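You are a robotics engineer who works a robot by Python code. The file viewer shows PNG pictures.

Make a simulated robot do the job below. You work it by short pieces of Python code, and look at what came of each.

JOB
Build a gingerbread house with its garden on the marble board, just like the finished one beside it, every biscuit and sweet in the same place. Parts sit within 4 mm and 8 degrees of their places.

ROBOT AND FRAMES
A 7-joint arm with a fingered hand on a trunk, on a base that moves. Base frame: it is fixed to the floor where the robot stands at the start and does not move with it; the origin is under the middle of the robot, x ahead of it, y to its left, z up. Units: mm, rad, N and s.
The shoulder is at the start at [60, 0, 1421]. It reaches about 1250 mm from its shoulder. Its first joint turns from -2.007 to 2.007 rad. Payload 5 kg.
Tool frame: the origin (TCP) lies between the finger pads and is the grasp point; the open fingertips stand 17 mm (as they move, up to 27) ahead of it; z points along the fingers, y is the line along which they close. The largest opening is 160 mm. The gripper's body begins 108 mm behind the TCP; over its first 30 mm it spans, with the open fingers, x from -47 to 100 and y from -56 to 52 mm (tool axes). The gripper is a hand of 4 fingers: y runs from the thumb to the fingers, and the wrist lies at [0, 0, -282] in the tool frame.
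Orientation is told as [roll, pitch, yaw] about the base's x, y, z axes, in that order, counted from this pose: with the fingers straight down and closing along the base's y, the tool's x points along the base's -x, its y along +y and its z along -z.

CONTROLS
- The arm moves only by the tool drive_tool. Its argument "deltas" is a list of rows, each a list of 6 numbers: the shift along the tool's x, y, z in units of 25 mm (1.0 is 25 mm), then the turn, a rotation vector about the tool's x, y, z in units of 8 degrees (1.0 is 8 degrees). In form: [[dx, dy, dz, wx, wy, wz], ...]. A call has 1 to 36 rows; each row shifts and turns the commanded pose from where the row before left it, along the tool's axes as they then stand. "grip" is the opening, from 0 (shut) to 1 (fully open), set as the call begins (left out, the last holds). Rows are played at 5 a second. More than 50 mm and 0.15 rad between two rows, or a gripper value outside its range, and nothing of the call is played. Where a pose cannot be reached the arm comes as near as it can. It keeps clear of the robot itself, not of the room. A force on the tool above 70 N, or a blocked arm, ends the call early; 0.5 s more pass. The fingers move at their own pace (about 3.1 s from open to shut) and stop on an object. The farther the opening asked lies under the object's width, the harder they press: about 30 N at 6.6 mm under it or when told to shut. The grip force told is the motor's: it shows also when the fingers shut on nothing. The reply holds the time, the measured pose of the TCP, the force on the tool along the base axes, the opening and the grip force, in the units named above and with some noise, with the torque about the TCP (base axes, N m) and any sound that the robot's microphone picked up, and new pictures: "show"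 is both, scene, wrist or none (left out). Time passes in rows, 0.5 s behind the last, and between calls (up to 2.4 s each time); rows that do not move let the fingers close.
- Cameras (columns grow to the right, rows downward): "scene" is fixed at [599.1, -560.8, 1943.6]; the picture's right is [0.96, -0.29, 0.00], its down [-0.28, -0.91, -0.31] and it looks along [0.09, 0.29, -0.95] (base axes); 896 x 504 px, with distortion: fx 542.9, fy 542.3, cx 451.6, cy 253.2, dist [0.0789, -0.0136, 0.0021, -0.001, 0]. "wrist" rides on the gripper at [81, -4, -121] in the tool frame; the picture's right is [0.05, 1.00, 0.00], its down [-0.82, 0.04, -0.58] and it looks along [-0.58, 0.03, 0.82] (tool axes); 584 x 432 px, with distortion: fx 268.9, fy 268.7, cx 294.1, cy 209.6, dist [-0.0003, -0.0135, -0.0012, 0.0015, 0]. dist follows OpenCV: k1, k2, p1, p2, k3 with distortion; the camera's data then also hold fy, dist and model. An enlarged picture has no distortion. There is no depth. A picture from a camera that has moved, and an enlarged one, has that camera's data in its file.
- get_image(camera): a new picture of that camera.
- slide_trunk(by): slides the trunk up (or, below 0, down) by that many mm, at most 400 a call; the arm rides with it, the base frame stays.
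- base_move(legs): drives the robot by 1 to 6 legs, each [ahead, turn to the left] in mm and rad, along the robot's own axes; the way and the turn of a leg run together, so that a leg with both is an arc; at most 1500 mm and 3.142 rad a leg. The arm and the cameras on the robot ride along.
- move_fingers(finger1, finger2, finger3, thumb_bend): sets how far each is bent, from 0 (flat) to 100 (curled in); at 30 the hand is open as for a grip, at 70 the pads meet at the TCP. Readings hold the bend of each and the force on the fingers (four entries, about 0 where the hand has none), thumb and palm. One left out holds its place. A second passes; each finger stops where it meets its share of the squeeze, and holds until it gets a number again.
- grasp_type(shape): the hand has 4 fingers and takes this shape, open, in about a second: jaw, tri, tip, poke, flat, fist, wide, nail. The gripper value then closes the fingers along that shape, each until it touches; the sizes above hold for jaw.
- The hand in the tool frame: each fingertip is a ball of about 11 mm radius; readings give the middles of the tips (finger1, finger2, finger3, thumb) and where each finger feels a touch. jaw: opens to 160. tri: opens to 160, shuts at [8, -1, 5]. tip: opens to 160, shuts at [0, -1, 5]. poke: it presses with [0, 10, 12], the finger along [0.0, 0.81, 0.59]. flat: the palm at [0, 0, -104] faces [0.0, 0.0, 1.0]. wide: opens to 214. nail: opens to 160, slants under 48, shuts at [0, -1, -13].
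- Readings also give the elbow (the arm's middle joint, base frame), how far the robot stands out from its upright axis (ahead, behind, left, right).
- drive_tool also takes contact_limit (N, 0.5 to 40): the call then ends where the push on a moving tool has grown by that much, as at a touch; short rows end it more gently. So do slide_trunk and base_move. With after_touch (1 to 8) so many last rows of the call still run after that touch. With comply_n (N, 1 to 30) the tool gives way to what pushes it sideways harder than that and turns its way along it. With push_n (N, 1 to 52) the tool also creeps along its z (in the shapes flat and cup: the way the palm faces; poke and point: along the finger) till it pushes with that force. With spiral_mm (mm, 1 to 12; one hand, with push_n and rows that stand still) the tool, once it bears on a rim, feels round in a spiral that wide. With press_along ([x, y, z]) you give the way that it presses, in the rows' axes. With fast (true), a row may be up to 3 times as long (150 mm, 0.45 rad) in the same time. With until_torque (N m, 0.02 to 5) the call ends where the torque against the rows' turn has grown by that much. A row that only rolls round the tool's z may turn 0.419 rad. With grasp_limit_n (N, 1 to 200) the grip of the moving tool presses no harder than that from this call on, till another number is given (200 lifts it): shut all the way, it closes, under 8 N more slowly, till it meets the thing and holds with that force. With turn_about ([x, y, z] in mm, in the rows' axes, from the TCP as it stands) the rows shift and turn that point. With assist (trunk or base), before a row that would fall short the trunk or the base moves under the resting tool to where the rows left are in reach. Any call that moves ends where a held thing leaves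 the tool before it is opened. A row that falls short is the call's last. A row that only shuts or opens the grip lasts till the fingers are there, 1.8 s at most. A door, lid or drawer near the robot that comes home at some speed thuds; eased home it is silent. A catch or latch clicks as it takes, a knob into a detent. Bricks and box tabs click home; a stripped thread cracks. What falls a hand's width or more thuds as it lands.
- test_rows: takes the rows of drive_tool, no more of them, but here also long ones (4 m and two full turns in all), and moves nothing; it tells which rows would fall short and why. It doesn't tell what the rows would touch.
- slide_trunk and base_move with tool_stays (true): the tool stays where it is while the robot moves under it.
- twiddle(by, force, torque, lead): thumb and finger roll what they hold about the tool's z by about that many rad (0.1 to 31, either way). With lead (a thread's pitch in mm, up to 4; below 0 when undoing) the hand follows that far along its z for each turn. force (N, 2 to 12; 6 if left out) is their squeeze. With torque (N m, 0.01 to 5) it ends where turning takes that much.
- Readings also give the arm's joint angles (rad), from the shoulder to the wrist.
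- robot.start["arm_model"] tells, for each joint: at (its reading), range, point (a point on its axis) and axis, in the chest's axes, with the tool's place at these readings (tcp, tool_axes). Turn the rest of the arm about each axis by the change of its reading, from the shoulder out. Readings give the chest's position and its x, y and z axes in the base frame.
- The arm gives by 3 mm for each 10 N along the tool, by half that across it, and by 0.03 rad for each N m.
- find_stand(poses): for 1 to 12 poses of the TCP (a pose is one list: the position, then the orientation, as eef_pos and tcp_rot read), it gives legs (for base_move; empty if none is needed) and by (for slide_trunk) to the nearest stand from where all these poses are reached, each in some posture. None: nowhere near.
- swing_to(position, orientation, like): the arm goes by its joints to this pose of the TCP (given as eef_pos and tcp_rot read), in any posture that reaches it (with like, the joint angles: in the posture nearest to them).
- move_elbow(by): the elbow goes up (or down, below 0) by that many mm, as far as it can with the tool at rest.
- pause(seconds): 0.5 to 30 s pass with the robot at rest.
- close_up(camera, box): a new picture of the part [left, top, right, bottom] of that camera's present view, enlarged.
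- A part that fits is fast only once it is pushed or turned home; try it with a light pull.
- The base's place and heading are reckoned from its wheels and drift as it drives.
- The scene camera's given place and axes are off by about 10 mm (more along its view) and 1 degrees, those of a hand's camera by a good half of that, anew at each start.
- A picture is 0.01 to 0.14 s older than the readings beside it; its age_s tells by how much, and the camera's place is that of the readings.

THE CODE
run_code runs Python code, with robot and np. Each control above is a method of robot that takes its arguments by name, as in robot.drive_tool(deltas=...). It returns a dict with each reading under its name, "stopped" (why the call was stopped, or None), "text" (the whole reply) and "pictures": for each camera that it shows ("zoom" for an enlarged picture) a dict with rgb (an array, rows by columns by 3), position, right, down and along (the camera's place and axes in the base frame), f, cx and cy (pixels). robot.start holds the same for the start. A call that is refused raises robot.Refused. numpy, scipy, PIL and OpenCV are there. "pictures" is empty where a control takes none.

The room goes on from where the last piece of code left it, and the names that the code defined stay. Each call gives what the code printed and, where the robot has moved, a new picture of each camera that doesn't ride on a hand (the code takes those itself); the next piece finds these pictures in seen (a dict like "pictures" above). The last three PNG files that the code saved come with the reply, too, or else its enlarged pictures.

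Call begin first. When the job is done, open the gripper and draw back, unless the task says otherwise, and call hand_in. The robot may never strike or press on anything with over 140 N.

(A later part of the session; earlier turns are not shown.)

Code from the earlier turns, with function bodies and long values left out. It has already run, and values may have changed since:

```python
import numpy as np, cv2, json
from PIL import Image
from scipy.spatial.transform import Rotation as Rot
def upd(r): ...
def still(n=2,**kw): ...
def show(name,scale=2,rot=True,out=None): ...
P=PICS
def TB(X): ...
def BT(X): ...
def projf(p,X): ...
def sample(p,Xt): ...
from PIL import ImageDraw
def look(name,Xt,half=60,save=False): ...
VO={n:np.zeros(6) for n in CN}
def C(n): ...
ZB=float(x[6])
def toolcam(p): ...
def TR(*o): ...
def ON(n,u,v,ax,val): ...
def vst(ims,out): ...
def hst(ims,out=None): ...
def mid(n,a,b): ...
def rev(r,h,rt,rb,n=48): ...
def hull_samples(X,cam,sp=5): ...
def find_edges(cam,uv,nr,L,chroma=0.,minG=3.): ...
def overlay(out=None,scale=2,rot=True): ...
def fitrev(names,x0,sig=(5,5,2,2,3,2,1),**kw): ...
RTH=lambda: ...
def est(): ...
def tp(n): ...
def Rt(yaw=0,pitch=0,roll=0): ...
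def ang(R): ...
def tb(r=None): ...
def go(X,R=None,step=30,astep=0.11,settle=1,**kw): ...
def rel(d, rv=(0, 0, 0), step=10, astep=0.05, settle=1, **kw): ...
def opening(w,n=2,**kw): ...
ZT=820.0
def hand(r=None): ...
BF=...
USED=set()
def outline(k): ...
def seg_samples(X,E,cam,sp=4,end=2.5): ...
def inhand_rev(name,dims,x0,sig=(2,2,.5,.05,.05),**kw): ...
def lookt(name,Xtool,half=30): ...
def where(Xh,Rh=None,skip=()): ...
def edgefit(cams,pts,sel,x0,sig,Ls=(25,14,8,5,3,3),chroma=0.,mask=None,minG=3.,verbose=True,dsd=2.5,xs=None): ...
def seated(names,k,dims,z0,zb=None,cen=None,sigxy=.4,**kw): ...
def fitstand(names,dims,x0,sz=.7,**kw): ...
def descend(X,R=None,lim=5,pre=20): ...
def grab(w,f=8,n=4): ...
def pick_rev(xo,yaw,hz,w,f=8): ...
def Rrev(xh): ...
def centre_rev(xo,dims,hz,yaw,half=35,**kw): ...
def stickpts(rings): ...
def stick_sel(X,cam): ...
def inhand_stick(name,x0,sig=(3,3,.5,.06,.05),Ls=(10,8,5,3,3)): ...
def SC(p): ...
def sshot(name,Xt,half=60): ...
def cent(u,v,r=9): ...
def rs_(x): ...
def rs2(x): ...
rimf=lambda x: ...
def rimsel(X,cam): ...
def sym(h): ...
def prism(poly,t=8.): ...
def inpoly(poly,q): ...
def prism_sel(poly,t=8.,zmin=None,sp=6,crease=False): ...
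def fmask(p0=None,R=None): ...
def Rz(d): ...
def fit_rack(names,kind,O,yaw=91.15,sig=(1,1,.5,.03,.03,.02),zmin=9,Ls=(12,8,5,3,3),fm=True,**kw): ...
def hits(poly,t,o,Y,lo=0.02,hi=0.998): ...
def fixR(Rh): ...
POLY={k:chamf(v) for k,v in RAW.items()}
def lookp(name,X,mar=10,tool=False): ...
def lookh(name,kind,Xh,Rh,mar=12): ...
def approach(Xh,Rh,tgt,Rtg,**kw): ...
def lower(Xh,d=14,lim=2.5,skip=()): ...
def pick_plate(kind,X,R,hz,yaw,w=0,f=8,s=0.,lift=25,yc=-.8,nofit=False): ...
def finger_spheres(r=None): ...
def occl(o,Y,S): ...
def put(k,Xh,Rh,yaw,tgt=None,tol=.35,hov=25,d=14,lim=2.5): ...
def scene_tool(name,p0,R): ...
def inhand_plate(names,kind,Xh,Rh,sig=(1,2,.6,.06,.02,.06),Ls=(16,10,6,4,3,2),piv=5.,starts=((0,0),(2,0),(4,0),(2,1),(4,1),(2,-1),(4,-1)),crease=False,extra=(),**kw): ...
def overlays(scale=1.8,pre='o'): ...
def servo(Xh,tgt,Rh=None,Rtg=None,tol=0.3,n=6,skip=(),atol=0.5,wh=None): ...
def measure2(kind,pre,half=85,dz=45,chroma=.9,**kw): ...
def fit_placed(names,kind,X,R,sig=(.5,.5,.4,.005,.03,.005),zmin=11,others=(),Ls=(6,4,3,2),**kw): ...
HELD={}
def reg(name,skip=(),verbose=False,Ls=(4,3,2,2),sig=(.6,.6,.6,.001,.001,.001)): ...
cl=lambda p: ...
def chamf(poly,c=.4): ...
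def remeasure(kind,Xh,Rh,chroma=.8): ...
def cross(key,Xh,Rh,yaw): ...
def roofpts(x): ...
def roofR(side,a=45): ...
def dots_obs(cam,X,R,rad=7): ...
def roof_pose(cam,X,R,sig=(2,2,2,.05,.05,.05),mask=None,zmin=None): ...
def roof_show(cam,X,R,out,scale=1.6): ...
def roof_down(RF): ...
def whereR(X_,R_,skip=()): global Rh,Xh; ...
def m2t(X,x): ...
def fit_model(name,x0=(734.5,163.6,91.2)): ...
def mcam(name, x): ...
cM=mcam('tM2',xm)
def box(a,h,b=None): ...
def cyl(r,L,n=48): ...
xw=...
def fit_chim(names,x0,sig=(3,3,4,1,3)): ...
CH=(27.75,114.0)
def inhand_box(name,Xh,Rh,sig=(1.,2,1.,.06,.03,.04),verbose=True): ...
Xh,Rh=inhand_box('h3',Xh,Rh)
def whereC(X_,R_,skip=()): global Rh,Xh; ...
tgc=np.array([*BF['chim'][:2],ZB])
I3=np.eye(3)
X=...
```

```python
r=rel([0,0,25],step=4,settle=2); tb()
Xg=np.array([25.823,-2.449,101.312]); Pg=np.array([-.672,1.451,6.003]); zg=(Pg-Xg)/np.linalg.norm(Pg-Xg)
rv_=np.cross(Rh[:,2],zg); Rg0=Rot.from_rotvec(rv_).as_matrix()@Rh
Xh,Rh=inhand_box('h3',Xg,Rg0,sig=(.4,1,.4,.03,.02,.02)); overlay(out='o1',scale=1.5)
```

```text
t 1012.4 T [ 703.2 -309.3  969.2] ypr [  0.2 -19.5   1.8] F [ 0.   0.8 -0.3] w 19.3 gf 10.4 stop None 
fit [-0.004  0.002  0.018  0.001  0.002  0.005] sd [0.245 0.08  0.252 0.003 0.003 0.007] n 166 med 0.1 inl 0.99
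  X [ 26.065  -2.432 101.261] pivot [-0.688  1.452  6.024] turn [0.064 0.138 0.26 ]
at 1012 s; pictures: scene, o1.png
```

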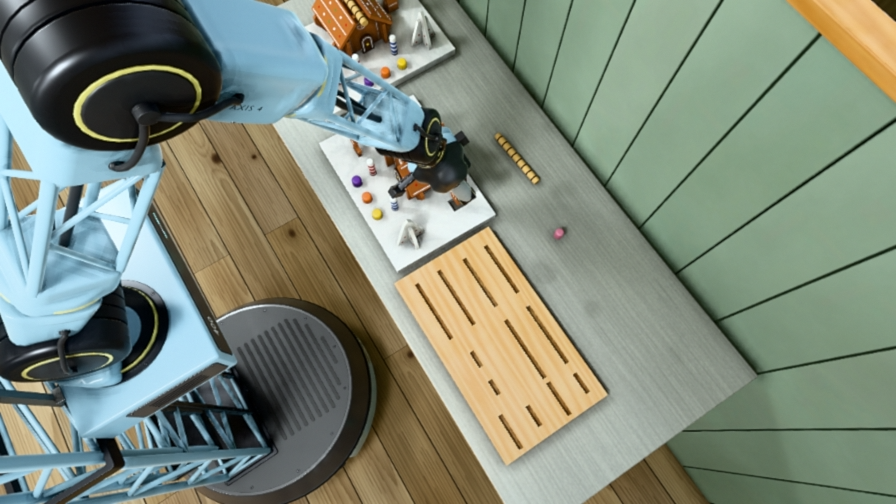

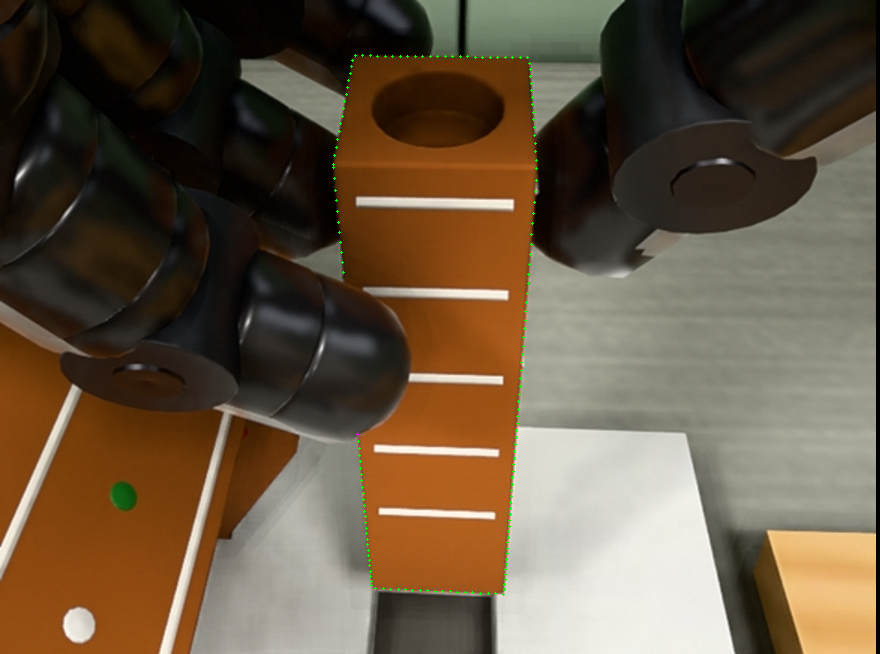

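```python
approach(Xh,Rh,tgc+[0,0,24],I3,step=5,astep=.03)
Xh,Rh=inhand_box('h3',Xh,Rh,sig=(.4,1,.4,.03,.02,.02)); HELD.update(kind='chim',X=Xh,R=Rh@Rz(90))
X,Ro,p0=servo(Xh,tgc+[0,0,2.5],Rh,I3,tol=.35,n=5,atol=.5,skip=['chim']); tb()
look('z1',tgc,25); reg('z1_f',skip=['chim']); VO['z1']=VO['z1_f']; p0,R=tp('z1')
im=Image.fromarray(P['z1']['rgb']).resize((1168,864),Image.BICUBIC); d=ImageDraw.Draw(im)
for Q,col,cam in [(outline('chim'),(0,255,255),C('z1')),(box(*CH)[:4]@Rh.T+Xh,(255,0,255),toolcam(P['z1']))]:
    uv=(projf(cam,TB(Q))+.5)*2; d.line([tuple(a) for a in np.vstack([uv,uv[:1]])],fill=col)
im.rotate(180).save('o1.png')
```

```text
fit [-0.001 -0.015  0.031  0.    -0.003  0.001] sd [0.248 0.082 0.255 0.003 0.003 0.007] n 164 med 0.11 inl 1.0
  X [ 25.804  -2.465 101.365] pivot [-0.689  1.437  6.055] turn [ 0.023 -0.158  0.044]
  err [ 0.5   0.39 21.93] rot [ 0.04 -0.23  0.05] n 67
  err [ 0.37 -0.91 -0.21] rot [ 0.12 -0.22  0.04] n 76
  err [-0.64 -0.04 -0.1 ] rot [ 0.06 -0.25  0.03] n 72
  err [-0.65 -0.16 -0.01] rot [ 0.06 -0.26  0.03] n 72
  err [ 0.11 -0.22 -0.02] rot [ 0.13 -0.23  0.06] n 73
t 1018.3 T [ 703.5 -308.8  946.2] ypr [  0.2 -15.8   2.5] F [ 0.6 -0.3 -1.4] w 19.3 gf 9.7 stop None
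at 1018 s; pictures: scene, o1.png
```

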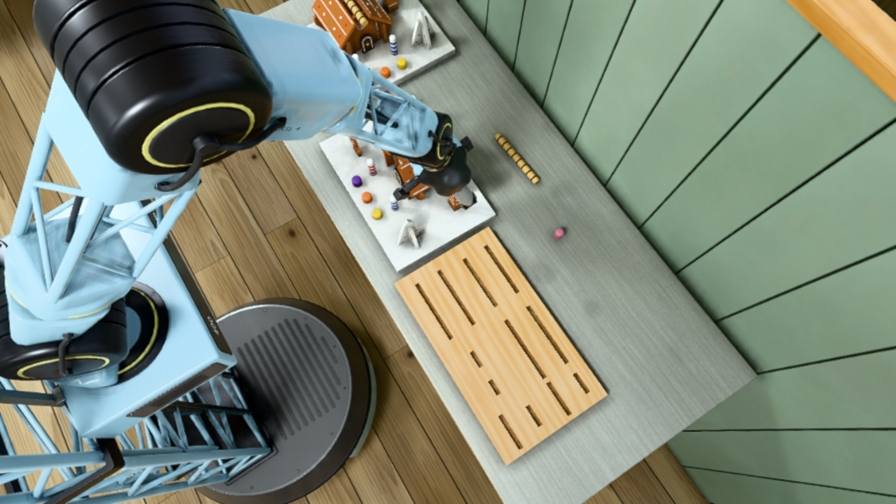

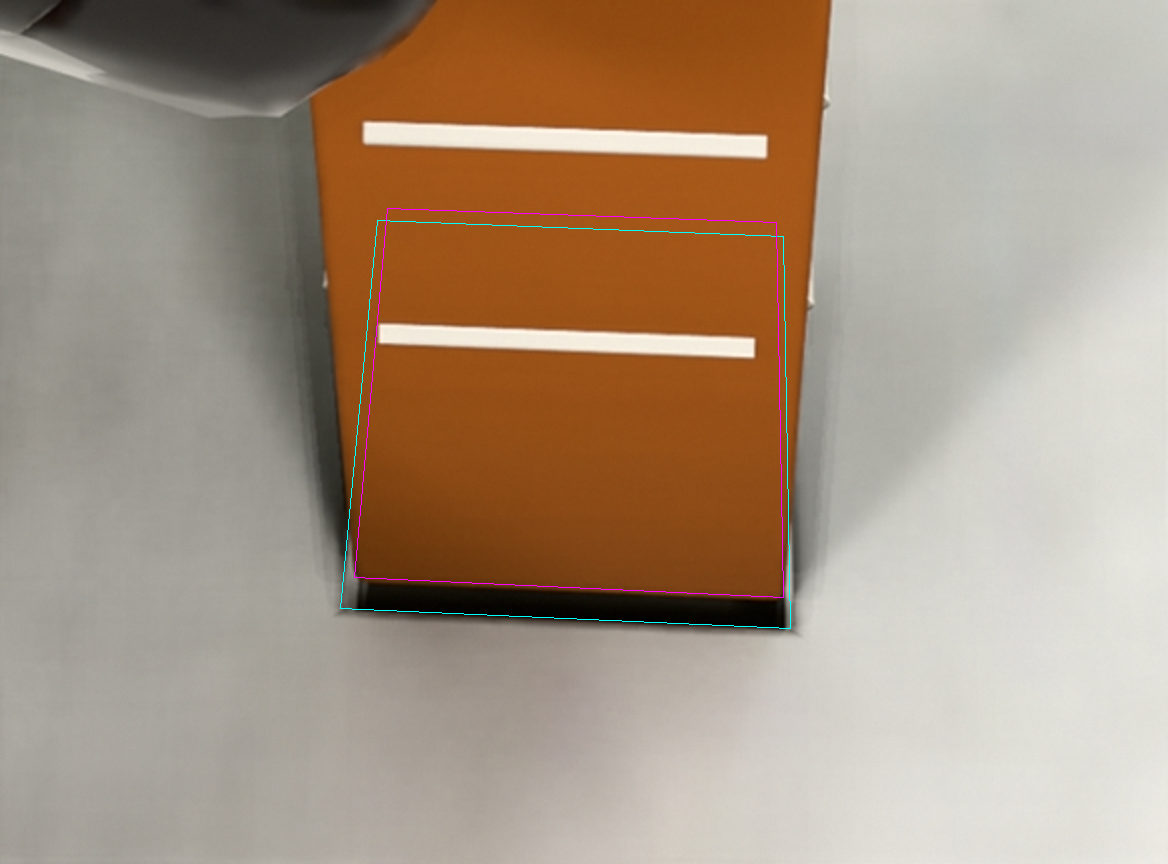

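```python
r=rel([0,0,-14.5],step=1,contact_limit=2.2); tb(); hand(); print(r['wrist_torque'])
X,Ro,p0=where(Xh,Rh,skip=['chim']); print('bottom',X-tgc,np.degrees(Rot.from_matrix(Ro).as_rotvec()))
look('z2',tgc+[0,0,10],30); show('z2',out='o2',scale=1.2)
```

```text
t 1021.8 T [ 702.5 -308.   933.7] ypr [  0.2 -15.8   2.5] F [0.5 0.2 0.5] w 19.3 gf 10.0 stop stopped in row 15: the force on the tool changed by as much as was asked; the commanded pose now lies on the row's line, as far along as the tool got 
   tips [[29.6, 14.7, 4.0], [0.3, 23.3, 7.7], [-29.5, 14.3, 5.2], [0.2, -23.5, 3.5]] touch [None, [0.7, 15.4, 7.5], None, [0.0, -12.9, 3.2]] ff [0.0, 7.3, 0.1, 0.0, 7.4, 0.0]
[-0.02, 0.0, -0.02]
bottom [-0.233  0.38  -9.004] [ 0.044 -0.227  0.05 ]
at 1022 s; pictures: scene, o2.png
```

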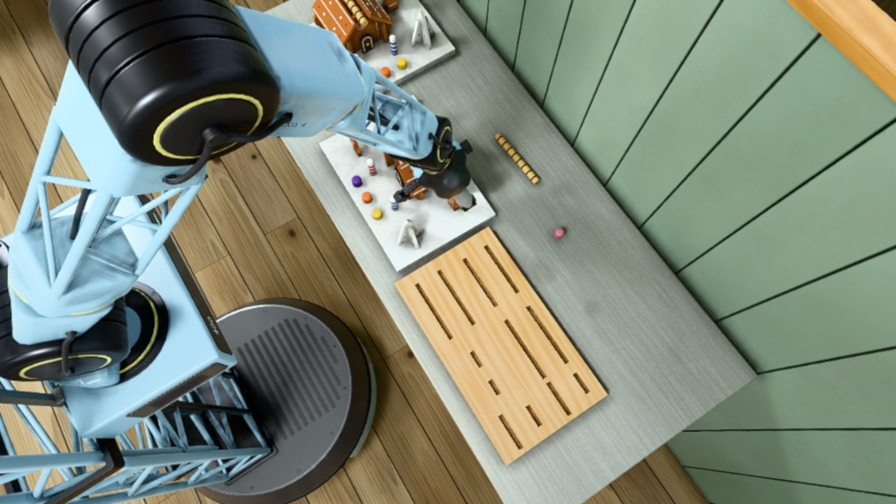

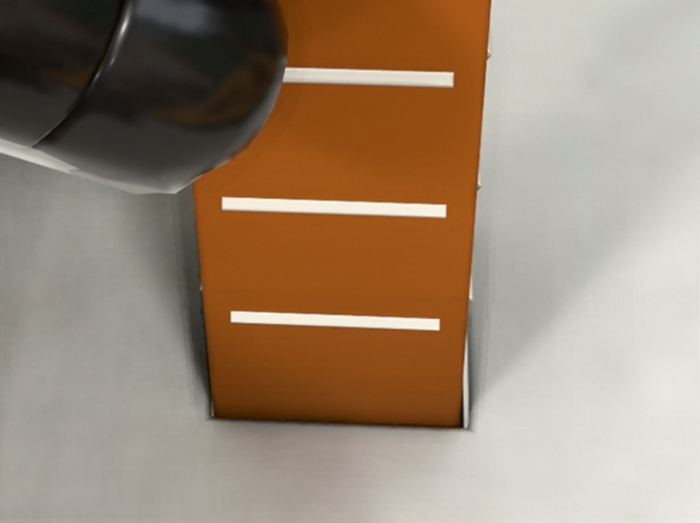

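```python
r=opening(44,4); tb(); hand()
r=rel([0,0,35],step=4,settle=0,contact_limit=3); tb()
r=rel([0,0,30],step=8,settle=2); tb()
USED.add('chim'); HELD.clear()
def fit_chim2(name,x0=(705.2,-307.4,0,ZB-10,0,0),sig=(1.5,1.5,2,1.5,.3,.3)):
    lookp(name,box(*CH)+[x0[0],x0[1],x0[3]],15); reg(name+'_f'); VO[name]=VO[name+'_f']; fm=fmask(*tp(name))
    f=lambda x:box(*CH)@Rot.from_rotvec(np.radians([x[4],x[5],x[2]])).as_matrix().T+[x[0],x[1],x[3]]
    def pts(x):
        B=f(x); t=(ZB-B[:4,2:])/(B[4:,2:]-B[:4,2:]); return np.vstack([B[:4]+t*(B[4:]-B[:4]),B[4:]])
    return edgefit([C(name)],pts,hull_samples,x0,sig,Ls=(8,5,3,2),chroma=.9,mask=fm)
xch=fit_chim2('c5'); print('top',xch[3]+CH[1]-ZB); overlay(out='o1',scale=1.5)
```

```text
t 1024.3 T [ 702.6 -308.1  933.4] ypr [  0.2 -15.8   2.5] F [0.6 0.4 0.1] w 43.6 gf 0.2 stop None 
   tips [[31.0, 31.9, 6.0], [0.1, 33.4, 6.6], [-29.6, 32.5, 6.6], [-0.1, -35.4, 4.0]] touch None ff [0.0, 0.1, 0.0, 0.0, 0.1, 0.1]
t 1026.4 T [ 702.7 -309.5  968.6] ypr [  0.2 -15.8   2.5] F [-0.2 -0.7  0.6] w 43.6 gf 0.0 stop None 
t 1027.9 T [ 702.5 -308.8 1000.1] ypr [  0.2 -15.8   2.5] F [-1.4  0.4 -0.5] w 43.6 gf 0.0 stop None 
fit [ 704.637 -307.135    0.2    829.843   -0.059    0.191] sd [0.2   0.175 0.377 0.393 0.093 0.217] n 173 med 0.18 inl 1.0
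top 104.9679280127283
at 1028 s; pictures: scene, o1.png
```

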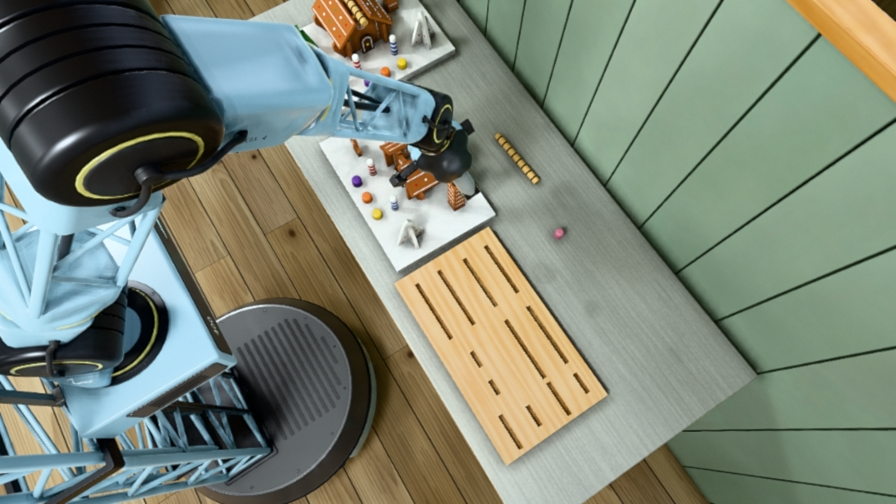

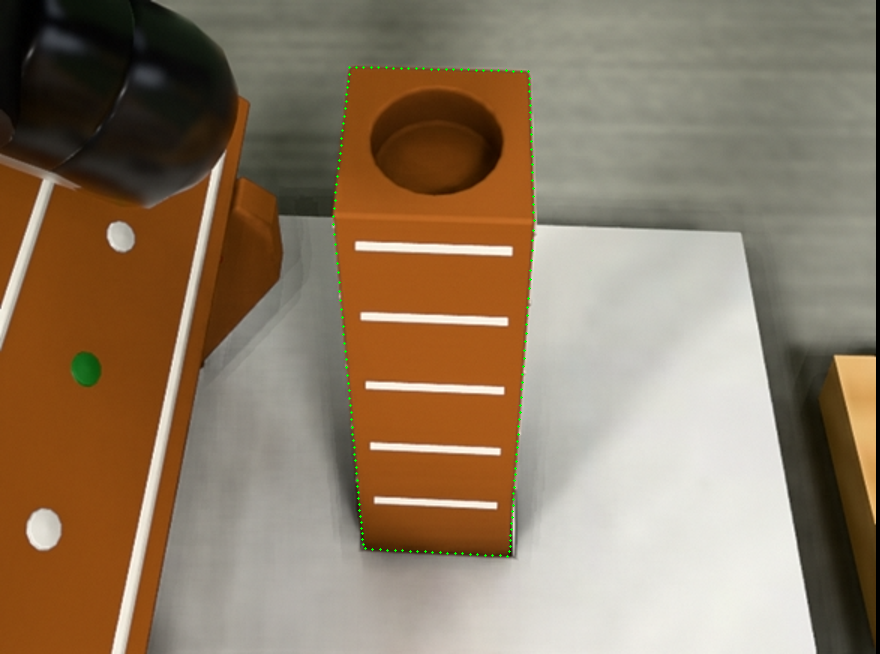

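```python
go([720,-310,1050],step=15)
Rw=Rt(xw[2]); go([860,-285,1040],Rw,step=20,astep=.08)
r=upd(robot.grasp_type(shape='tip')); r=opening(160,3); hand()
go([xw[0],xw[1],ZT+95],Rw,step=15,settle=3); tb()
def fit_wafer(name,x0,sig=(3,3,3,.3,1)):
    lookp(name,cyl(x0[3],x0[4])@Rz(x0[2]).T+[x0[0],x0[1],ZT+x0[3]],12)
    return edgefit([C(name)],lambda x:cyl(x[3],x[4])@Rz(x[2]).T+[x[0],x[1],ZT+x[3]],hull_samples,x0,sig,Ls=(10,6,4,3,2),chroma=.7,mask=fmask(*tp(name)))
xw=fit_wafer('w3',xw); overlay(out='o1',scale=1.6); show('w3_f',out='o2',scale=1.5)
```

```text
tips [[30.3, 125.0, -15.1], [-0.1, 90.2, 7.3], [-29.5, 125.1, -14.9], [0.3, -92.1, 4.9]] touch None ff [0.0, 0.1, 0.0, 0.0, 0.0, 0.0]
t 1036.0 T [ 885.1 -280.5  915.2] ypr [ 4.2 -0.3  0.1] F [-0.8 -0.1  0.2] w 160.1 gf 0.1 stop None 
fit [ 885.912 -280.05     4.264    7.892  148.849] sd [0.063 0.146 0.082 0.054 0.291] n 208 med 0.08 inl 0.99
at 1036 s; pictures: scene, o1.png, o2.png
```

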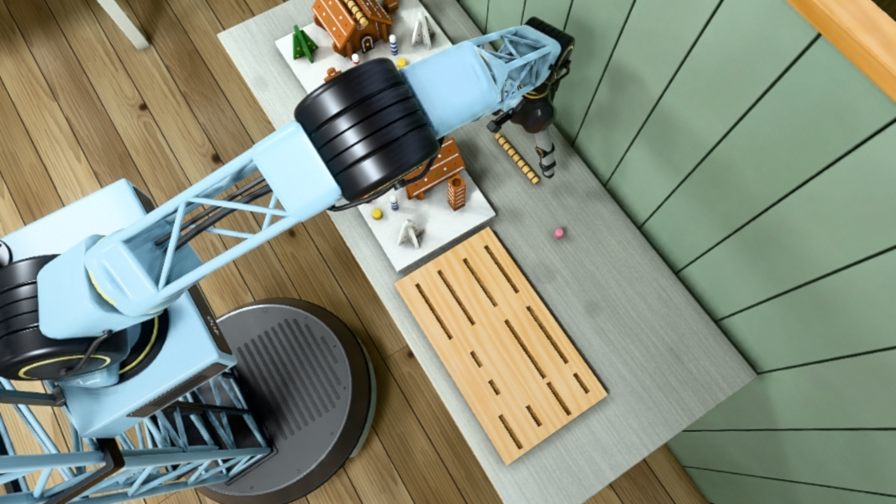

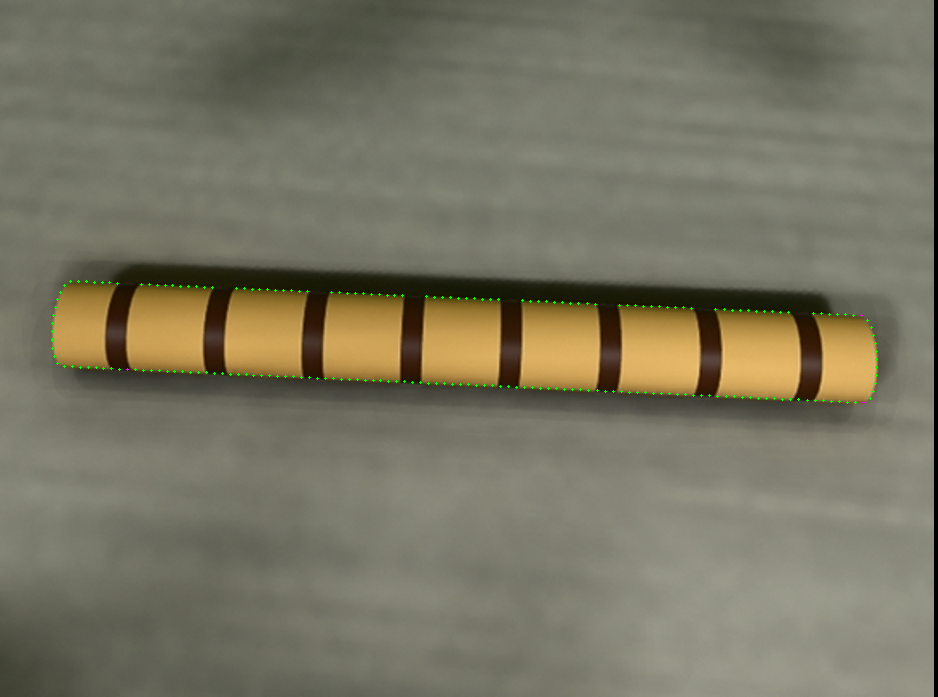

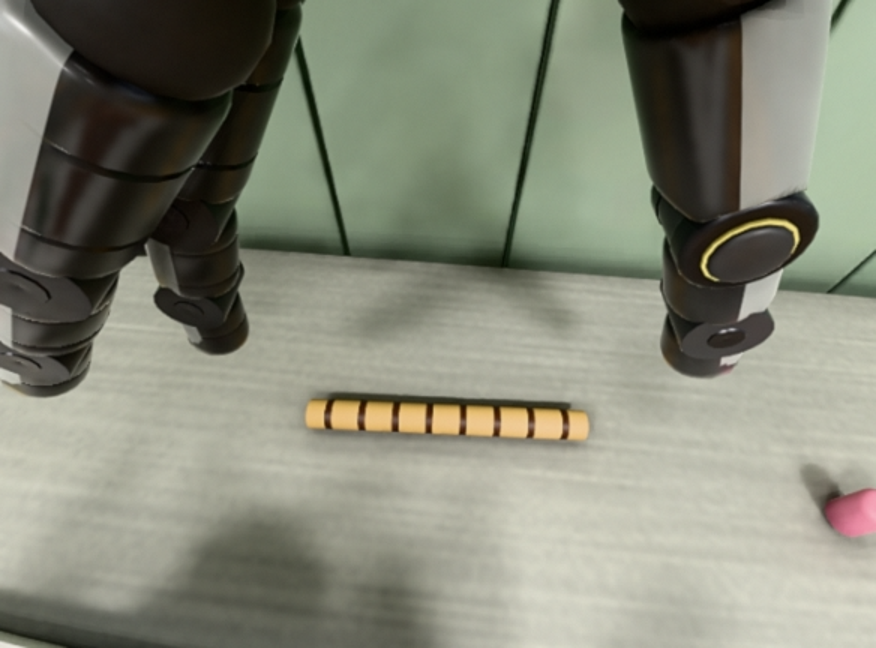

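```python
go([xw[0],xw[1],ZT+42],Rt(xw[2]),step=8,settle=2,contact_limit=4); tb()
def align_w(n=3):
    global xw
    for it in range(n):
        xw=fit_wafer('w4',xw,(3,3,3,.1,.3)); p0,Rg=tp('w4'); t=Rg.T@(np.array([xw[0],xw[1],ZT+14])-p0); dy=xw[2]-ang(Rg)[0]; print(' off',t,'yaw',dy,ang(Rg))
        if it==n-1 or (abs(t[0])<.5 and abs(t[1])<.8 and abs(dy)<.4): break
        d=Rg@[t[0],t[1],0]; rel([d[0],d[1],0],(0,0,dy if abs(dy)>.4 else 0),settle=2,contact_limit=3)
    return p0,Rg
align_w(); overlay(out='o1',scale=1.6); show('w4_f',out='o2',scale=1.5)
```

```text
t 1039.0 T [ 886.3 -278.3  861.7] ypr [ 4.1  0.2 -0.1] F [-0.1 -0.2  0.6] w 160.1 gf 0.1 stop None 
fit [ 885.66  -280.206    4.231    7.857  148.716] sd [0.072 0.165 0.094 0.049 0.226] n 211 med 0.09 inl 0.98
 off [ 0.386 -1.335 28.296] yaw 0.11844126489130069 [ 4.113  0.183 -0.051]
fit [ 886.792 -279.802    4.323    7.851  148.652] sd [0.069 0.15  0.088 0.047 0.217] n 211 med 0.08 inl 0.99
 off [-0.09  -0.058 28.526] yaw 0.16764091100076595 [ 4.155  0.1   -0.122]
at 1040 s; pictures: scene, o1.png, o2.png
```

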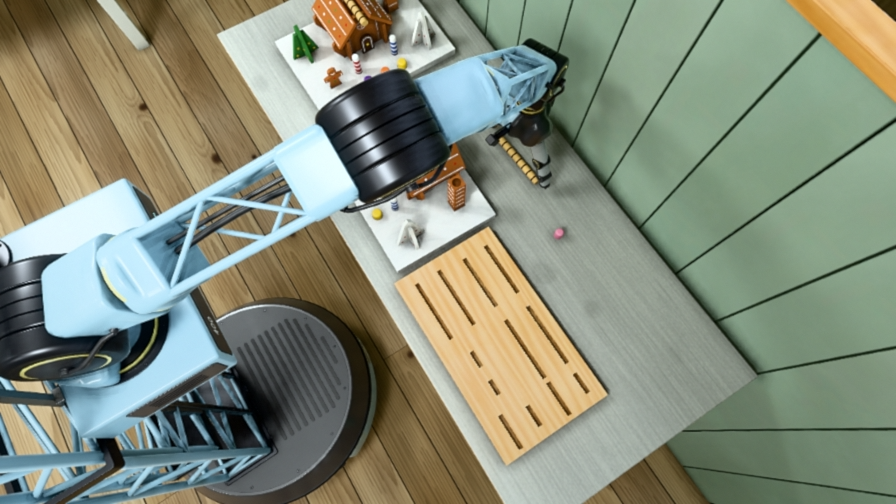

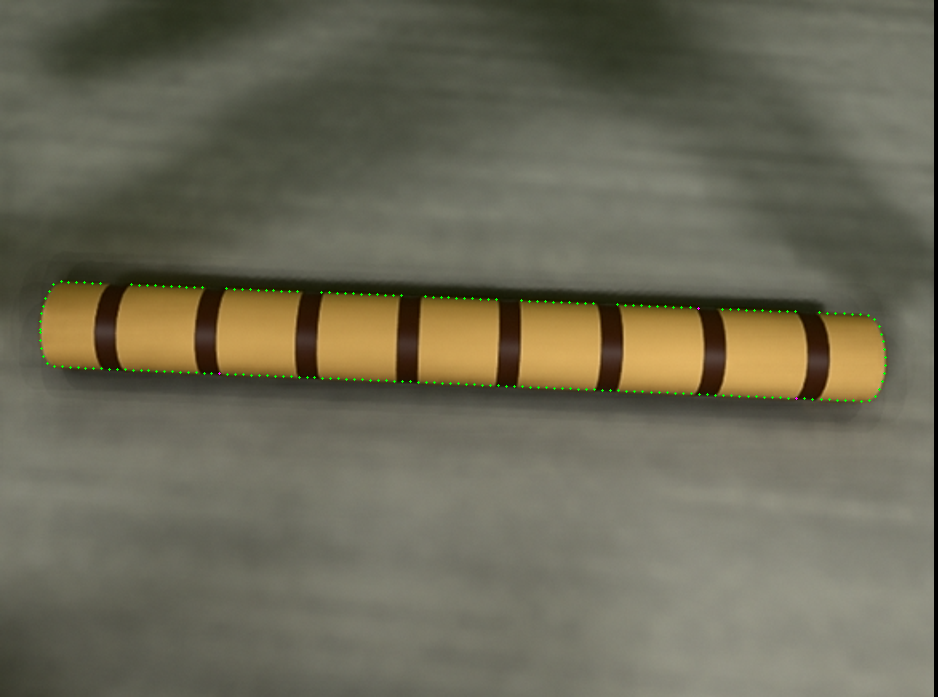

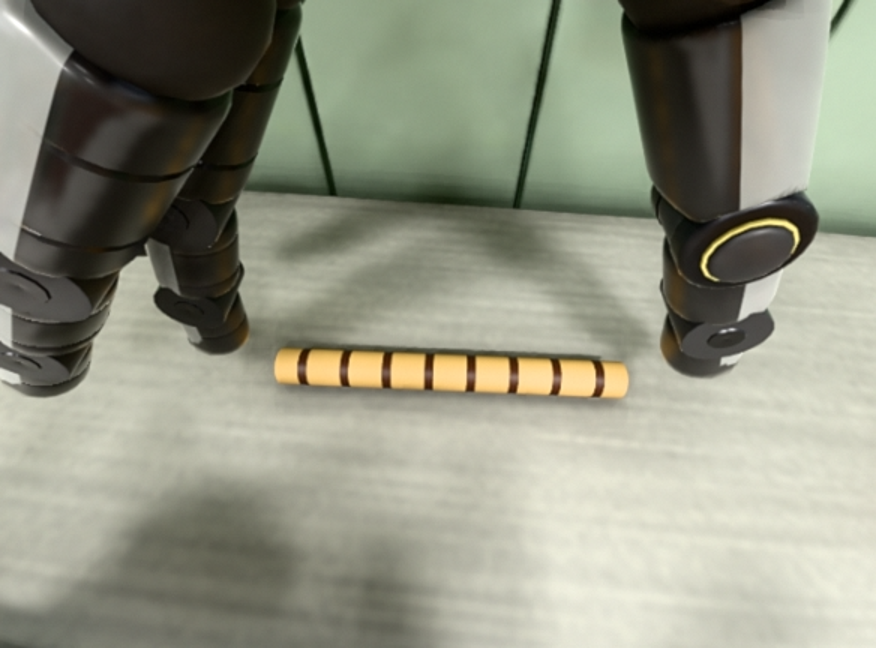

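```python
r=rel([0,0,-19],step=2,contact_limit=2); tb(); hand()
if not r['stopped']:
    align_w(3)
    r=rel([0,0,-7],step=.7,contact_limit=1.5); tb(); hand(); print(r['wrist_torque'])
p0,Rg=align_w(1); show('w4_f',out='o2',scale=1.8)
```

```text
t 1042.2 T [ 886.8 -281.6  843. ] ypr [ 4.1  0.1 -0.1] F [ 1.2  0.3 -0.2] w 160.1 gf 0.0 stop None 
   tips [[30.3, 125.0, -15.1], [-0.1, 90.2, 7.3], [-29.5, 125.1, -14.9], [0.3, -92.1, 4.9]] touch None ff [0.1, 0.1, 0.0, 0.1, 0.0, 0.0]
fit [ 885.138 -280.66     4.206    7.812  148.481] sd [0.075 0.201 0.093 0.048 0.254] n 213 med 0.1 inl 0.94
 off [0.734 0.49  9.343] yaw 0.1212689191536942 [ 4.085  0.092 -0.06 ]
fit [ 886.227 -280.339    4.284    7.862  148.638] sd [0.077 0.204 0.094 0.048 0.251] n 212 med 0.09 inl 0.97
 off [-0.648 -0.08   9.921] yaw 0.1671825037922181 [ 4.117  0.068 -0.12 ]
fit [ 886.272 -280.223    4.267    7.87   148.778] sd [0.076 0.181 0.096 0.049 0.237] n 212 med 0.11 inl 0.98
 off [-0.691 -0.028  9.918] yaw 0.1494197064691063 [ 4.118  0.07  -0.088]
t 1046.2 T [ 885.3 -281.3  837.2] ypr [ 4.1  0.1 -0.1] F [-0.3 -0.7  0.2] w 160.1 gf 0.0 stop None 
   tips [[30.3, 125.0, -15.1], [-0.1, 90.2, 7.3], [-29.5, 125.1, -14.9], [0.3, -92.1, 4.9]] touch None ff [0.0, 0.2, 0.0, 0.0, 0.1, 0.0]
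[0.01, 0.04, 0.0]
fit [ 885.235 -280.829    4.223    7.817  148.589] sd [0.079 0.18  0.099 0.048 0.237] n 221 med 0.17 inl 0.98
 off [-0.287  0.596  2.883] yaw 0.12455490968717964 [ 4.099  0.097 -0.054]
at 1046 s; pictures: scene, o2.png
```

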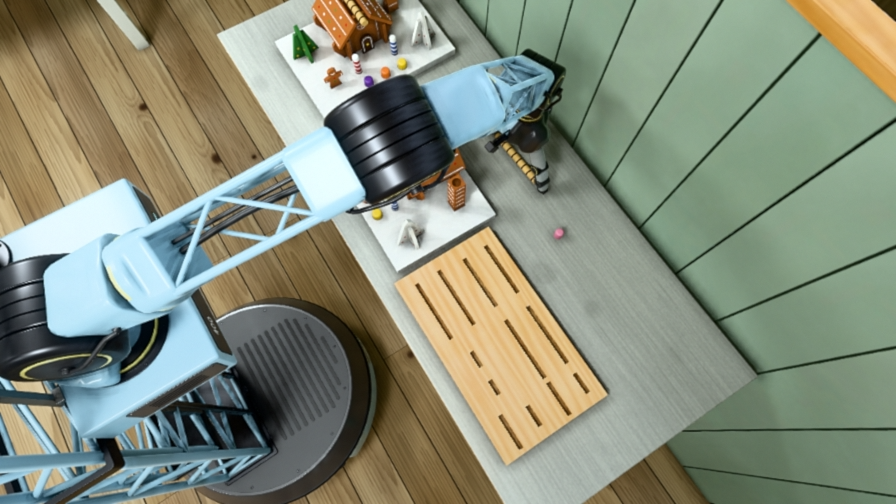

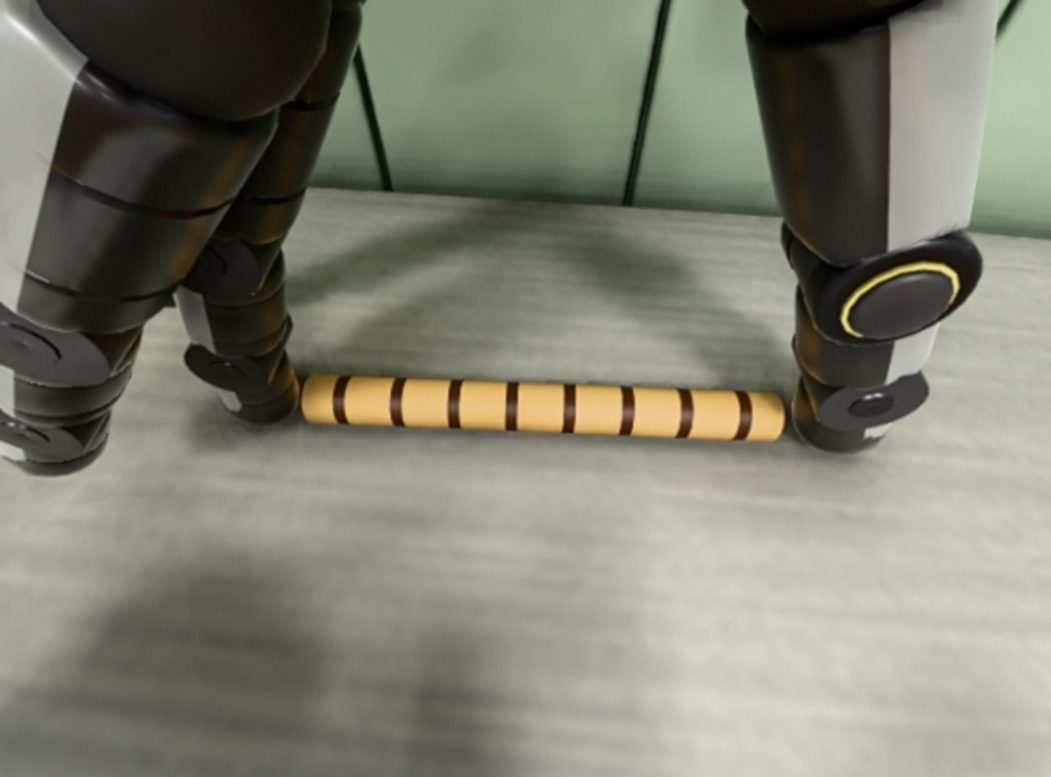

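```python
r=rel([0,0,.8],step=.8,settle=2); tb()
p0,Rg=align_w(1); WF=(7.9,149.0)
pre=(Rg.T@(np.array([xw[0],xw[1],ZT+7.9])-p0),Rg.T@Rz(xw[2])); print(pre[0])
def inhand_wafer(name,Xh,Rh,sig=(1,3,1,.01,.01),verbose=True,Ls=(12,8,5,3,2)):
    lookp(name,cyl(*WF)@Rh.T+Xh,12,True); B=cyl(*WF); rot=lambda x:Rot.from_rotvec([x[3],0,x[4]]).as_matrix()@Rh
    x=edgefit([toolcam(P[name])],lambda x:B@rot(x).T+Xh+x[:3],hull_samples,np.zeros(5),sig,Ls=Ls,chroma=.7,mask=fmask(),verbose=verbose)
    print('  X',Xh+x[:3],'turn',np.degrees(x[3:])); return Xh+x[:3],rot(x)
r=grab(130,7,6)
Xh,Rh=inhand_wafer('h4',*pre,sig=(1,3,.3,.004,.01)); overlay(out='o1',scale=1.6)
```

```text
t 1046.9 T [ 884.3 -280.2  838.2] ypr [ 4.1  0.1 -0.1] F [-0.2  0.4  0.1] w 160.1 gf 0.1 stop None 
fit [ 885.547 -279.963    4.3      7.839  148.67 ] sd [0.077 0.156 0.097 0.048 0.223] n 222 med 0.12 inl 0.99
 off [-0.354  0.494  4.204] yaw 0.14753996500855227 [ 4.153  0.116 -0.088]
[-0.366  0.503 10.304]
t 1049.7 T [ 884.3 -280.3  838. ] ypr [ 4.1  0.1 -0.1] F [-0.4  0.6 -0.4] w 148.1 gf 7.4 stop None 
   tips [[29.5, 95.4, 4.2], [-0.3, 83.5, 7.1], [-30.0, 97.8, 2.7], [-0.3, -86.1, 3.5]] touch [None, [0.0, 75.0, 3.7], None, [0.3, -75.2, 2.0]] ff [0.0, 6.6, 0.1, 0.0, 6.7, 0.0]
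fit [-0.841 -0.343 -0.101  0.    -0.003] sd [0.176 0.341 0.248 0.004 0.003] n 207 med 0.17 inl 0.96
  X [-1.207  0.161 10.203] turn [ 0.018 -0.148]
at 1050 s; pictures: scene, o1.png
```

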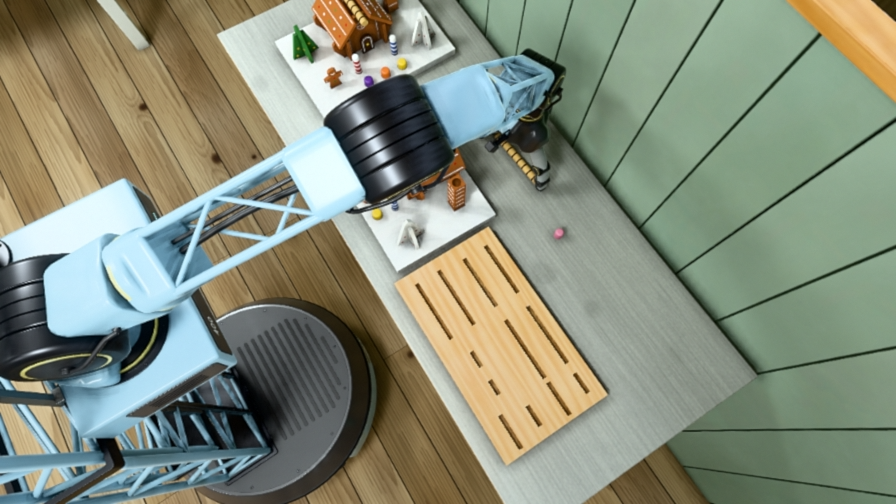

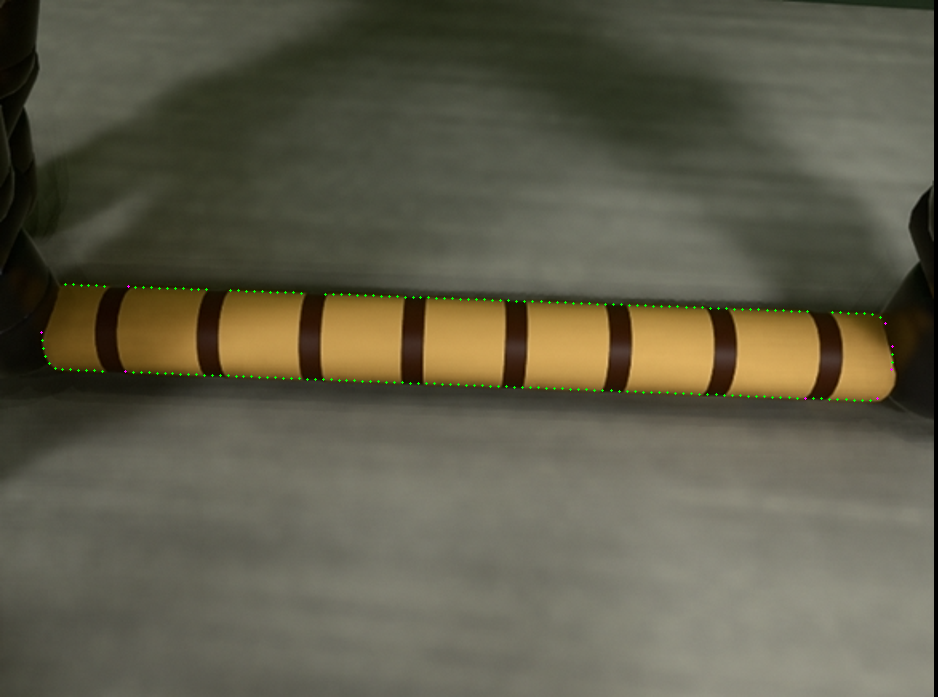

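```python
r=rel([0,0,6],step=1.5,settle=2); tb(); hand()
Xh,Rh=inhand_wafer('h4',Xh,Rh,sig=(1,2,1,.01,.01))
r=still(20); tb(); hand()
Xh,Rh=inhand_wafer('h4',Xh,Rh,sig=(1,2,1,.01,.01)); overlay(out='o1',scale=1.6); show('h4_f',out='o2',scale=1.8)
```

```text
t 1051.0 T [ 886.5 -281.3  843.8] ypr [ 4.1  0.1 -0.1] F [-0.5 -0.6 -0.3] w 148.1 gf 6.6 stop None 
   tips [[29.5, 95.4, 4.2], [-0.3, 83.5, 7.1], [-29.8, 95.0, 4.3], [-0.3, -86.1, 3.5]] touch [None, [-0.1, 74.9, 4.7], None, [-0.5, -74.9, 1.5]] ff [0.0, 6.7, 0.0, 0.0, 6.6, 0.0]
fit [ 0.349 -0.328 -0.512  0.    -0.   ] sd [0.269 0.421 0.404 0.008 0.005] n 203 med 0.13 inl 0.96
  X [-0.858 -0.168  9.691] turn [ 0.018 -0.   ]
t 1055.1 T [ 886.5 -281.3  843.6] ypr [ 4.1  0.1 -0.1] F [ 0.3 -1.  -0.5] w 148.1 gf 7.2 stop None 
   tips [[29.5, 95.4, 4.2], [-0.3, 83.5, 7.1], [-29.8, 95.0, 4.3], [-0.3, -86.1, 3.5]] touch [None, [0.2, 75.1, 4.2], None, [0.7, -75.1, 2.4]] ff [0.0, 6.8, 0.1, 0.0, 6.7, 0.0]
fit [ 0.143 -0.146 -0.27  -0.    -0.   ] sd [0.248 0.4   0.374 0.008 0.005] n 204 med 0.09 inl 0.99
  X [-0.715 -0.314  9.421] turn [-0.014 -0.009]
at 1055 s; pictures: scene, o1.png, o2.png
```

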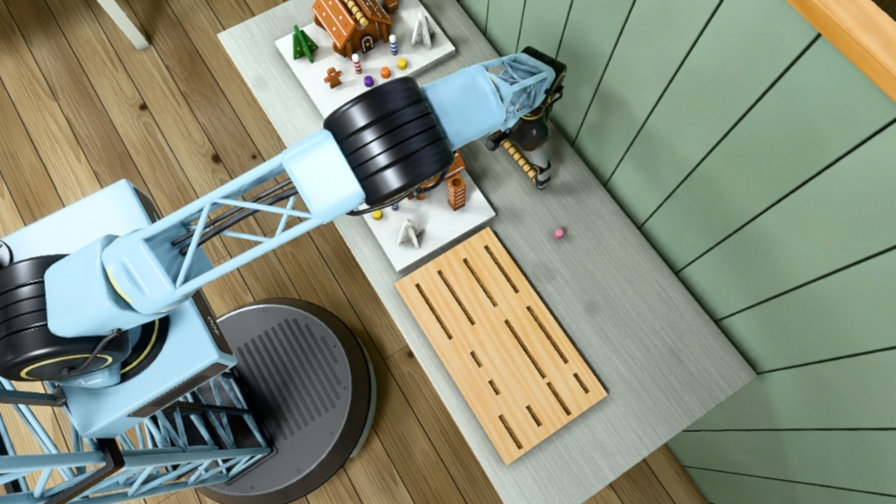

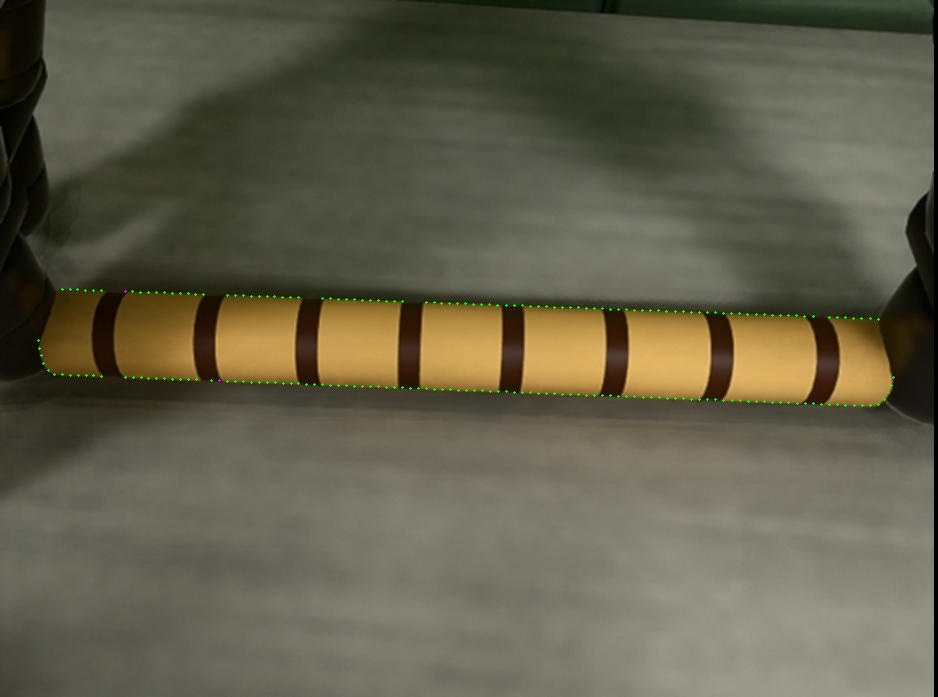

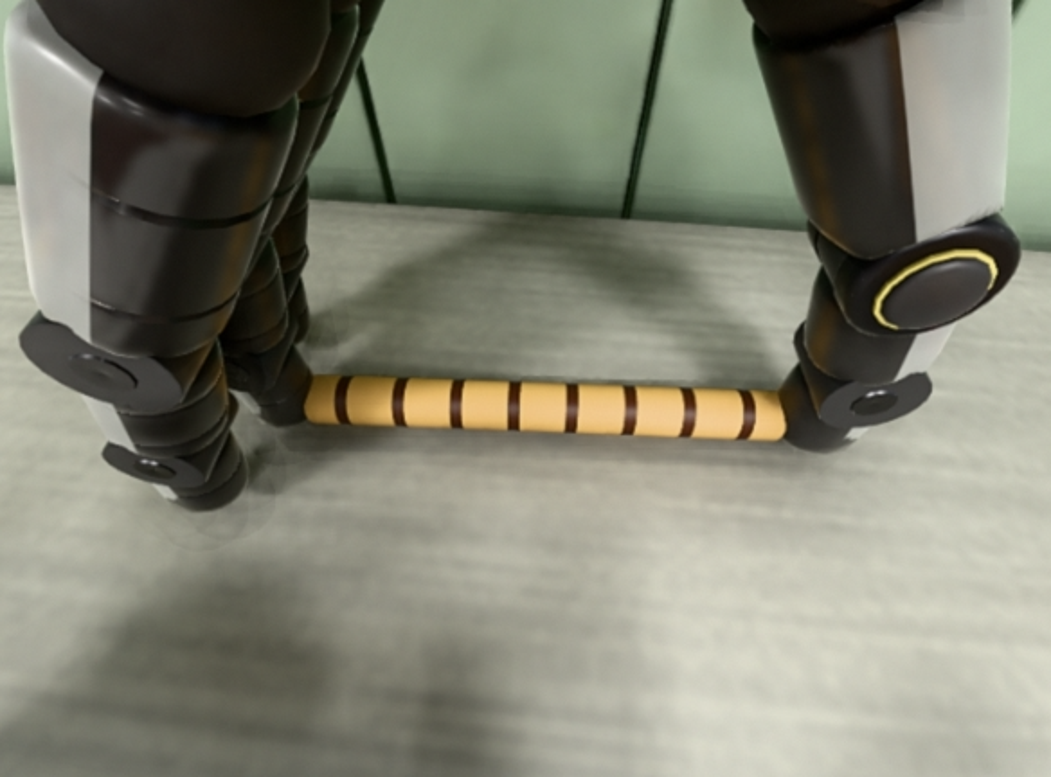

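```python
def bands(cam,X,R,r=7.9):
    o=BT(cam['position'])-X; a=R[:,1]; n=o-(o@a)*a; n/=np.linalg.norm(n); s=np.arange(-73,73,.05)
    g=sample(cam,(X+r*n+s[:,None]*a)[None])[0].astype(float)[:,:2].mean(1); out=[]
    for k in range(8):
        c=(k-3.5)*18.6; m=abs(s-c)<6; gg=g[m]; th=(np.percentile(gg,75)+np.percentile(gg,8))/2; w=s[m][gg<th]; out.append((w.min()+w.max())/2)
    out=np.array(out); sc,of=np.polyfit(np.arange(8)-3.5,out,1); return sc,of
print('table',bands(C('w4'),np.array([xw[0],xw[1],ZT+7.9]),Rz(xw[2])),'w3',bands(C('w3'),np.array([885.912,-280.05,ZT+7.9]),Rz(4.264)))
print('model',bands(cM,np.array([685.5,-195.8,ZB+101]),Rz(-90)))
print('hand',bands(toolcam(P['h4']),Xh,Rh))
r=rel([0,0,60],step=6,settle=0); r=rel([-30,0,130],step=12,settle=2); tb(); hand()
Xh,Rh=inhand_wafer('h4',Xh,Rh,sig=(.3,1,.3,.005,.01)); print('hand',bands(toolcam(P['h4']),Xh,Rh))
```

```text
table (np.float64(17.954166666665646), np.float64(0.037499999995849485)) w3 (np.float64(17.947023809522793), np.float64(-0.012500000004148233))
model (np.float64(18.11815476190374), np.float64(0.0781249999958442))
hand (np.float64(18.0363095238085), np.float64(0.16874999999584206))
t 1060.4 T [ 856.6 -278.9 1033.4] ypr [ 4.1  0.1 -0.1] F [ 0.3  0.3 -0.4] w 146.4 gf 6.9 stop None 
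   tips [[29.5, 95.4, 4.2], [0.3, 83.2, 6.1], [-29.8, 95.0, 4.3], [-0.2, -84.1, 5.5]] touch [None, [0.2, 74.8, 3.8], None, [0.0, -74.5, 0.7]] ff [0.0, 6.5, 0.1, 0.1, 6.4, 0.0]
fit [-0.099  0.149 -0.175 -0.     0.002] sd [0.15  0.327 0.222 0.005 0.003] n 213 med 0.17 inl 0.99
  X [-0.813 -0.165  9.246] turn [-0.021  0.14 ]
hand (np.float64(18.057440476189452), np.float64(0.1281249999958438))
at 1060 s; pictures: scene, 1483_zoom.png
```

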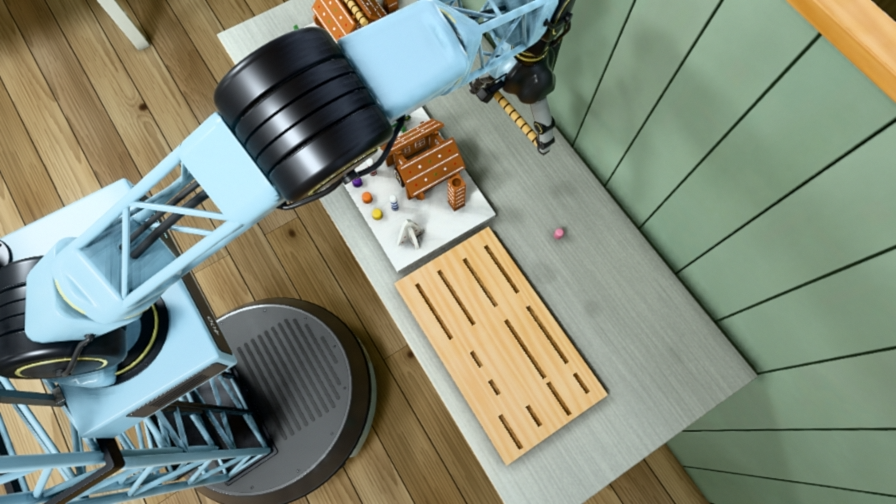

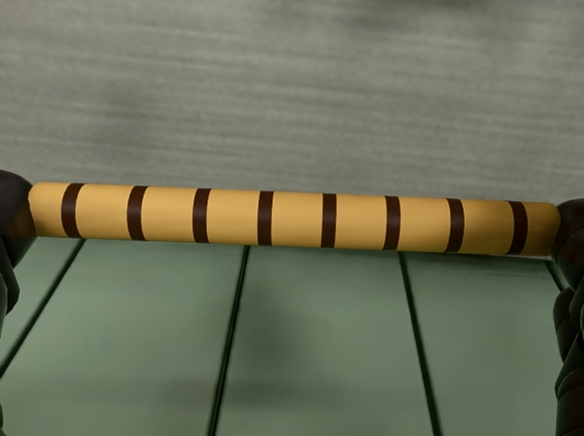

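```python
Xh=np.array([-.54,-.04,8.83])
POLY['waf']=np.array([[78,-11],[78,11],[-78,11],[-78,-11.]]); HELD.update(kind='waf',X=Xh,R=Rh@Rz(90))
tgw=np.array([685.5,-195.6,ZB+102]); RW=Rz(-90)
go([780,-260,1033],Rt(-25),step=10,astep=.06,settle=0)
approach(Xh,Rh,tgw+[0,0,75],RW,step=10,astep=.06); tb(); hand()
approach(Xh,Rh,tgw+[0,0,25],RW,step=8,contact_limit=4); tb()
X2,R2=inhand_wafer('h4',Xh,Rh,sig=(.3,1,.3,.005,.01),Ls=(5,3,2)); print('hand',bands(toolcam(P['h4']),X2,R2))
p0,R=reg('h4_f'); print(p0+R@Xh-tgw,np.degrees(Rot.from_matrix(R@Rh@RW.T).as_rotvec()),reg.n,VO['h4_f']); overlay(out='o2',scale=1.8)
```

```text
t 1067.1 T [ 685.9 -193.8 1025.6] ypr [-90.    0.2  -0.2] F [ 0.2  0.1 -0.6] w 146.4 gf 7.3 stop None 
   tips [[29.5, 95.4, 4.2], [0.3, 83.2, 6.1], [-29.8, 95.0, 4.3], [0.1, -86.0, 3.5]] touch [None, [0.5, 74.9, 3.8], None, [-0.5, -74.7, 1.5]] ff [0.0, 6.5, 0.1, 0.0, 6.6, 0.0]
t 1069.7 T [ 685.2 -195.8  974.9] ypr [-90.5   0.1   0. ] F [-0.8  0.  -0.5] w 146.4 gf 7.5 stop None 
fit [-0.012 -0.084  0.011  0.     0.   ] sd [0.152 0.35  0.22  0.005 0.003] n 213 med 0.18 inl 0.98
  X [-0.552 -0.124  8.841] turn [0.011 0.013]
hand (np.float64(18.25744047618944), np.float64(-0.3281250000041311))
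[-1.056 -0.347 25.239] [ 0.031 -0.05  -0.362] 122 [-0.789  0.287 -0.175 -0.     0.    -0.001]
at 1070 s; pictures: scene, o2.png
```

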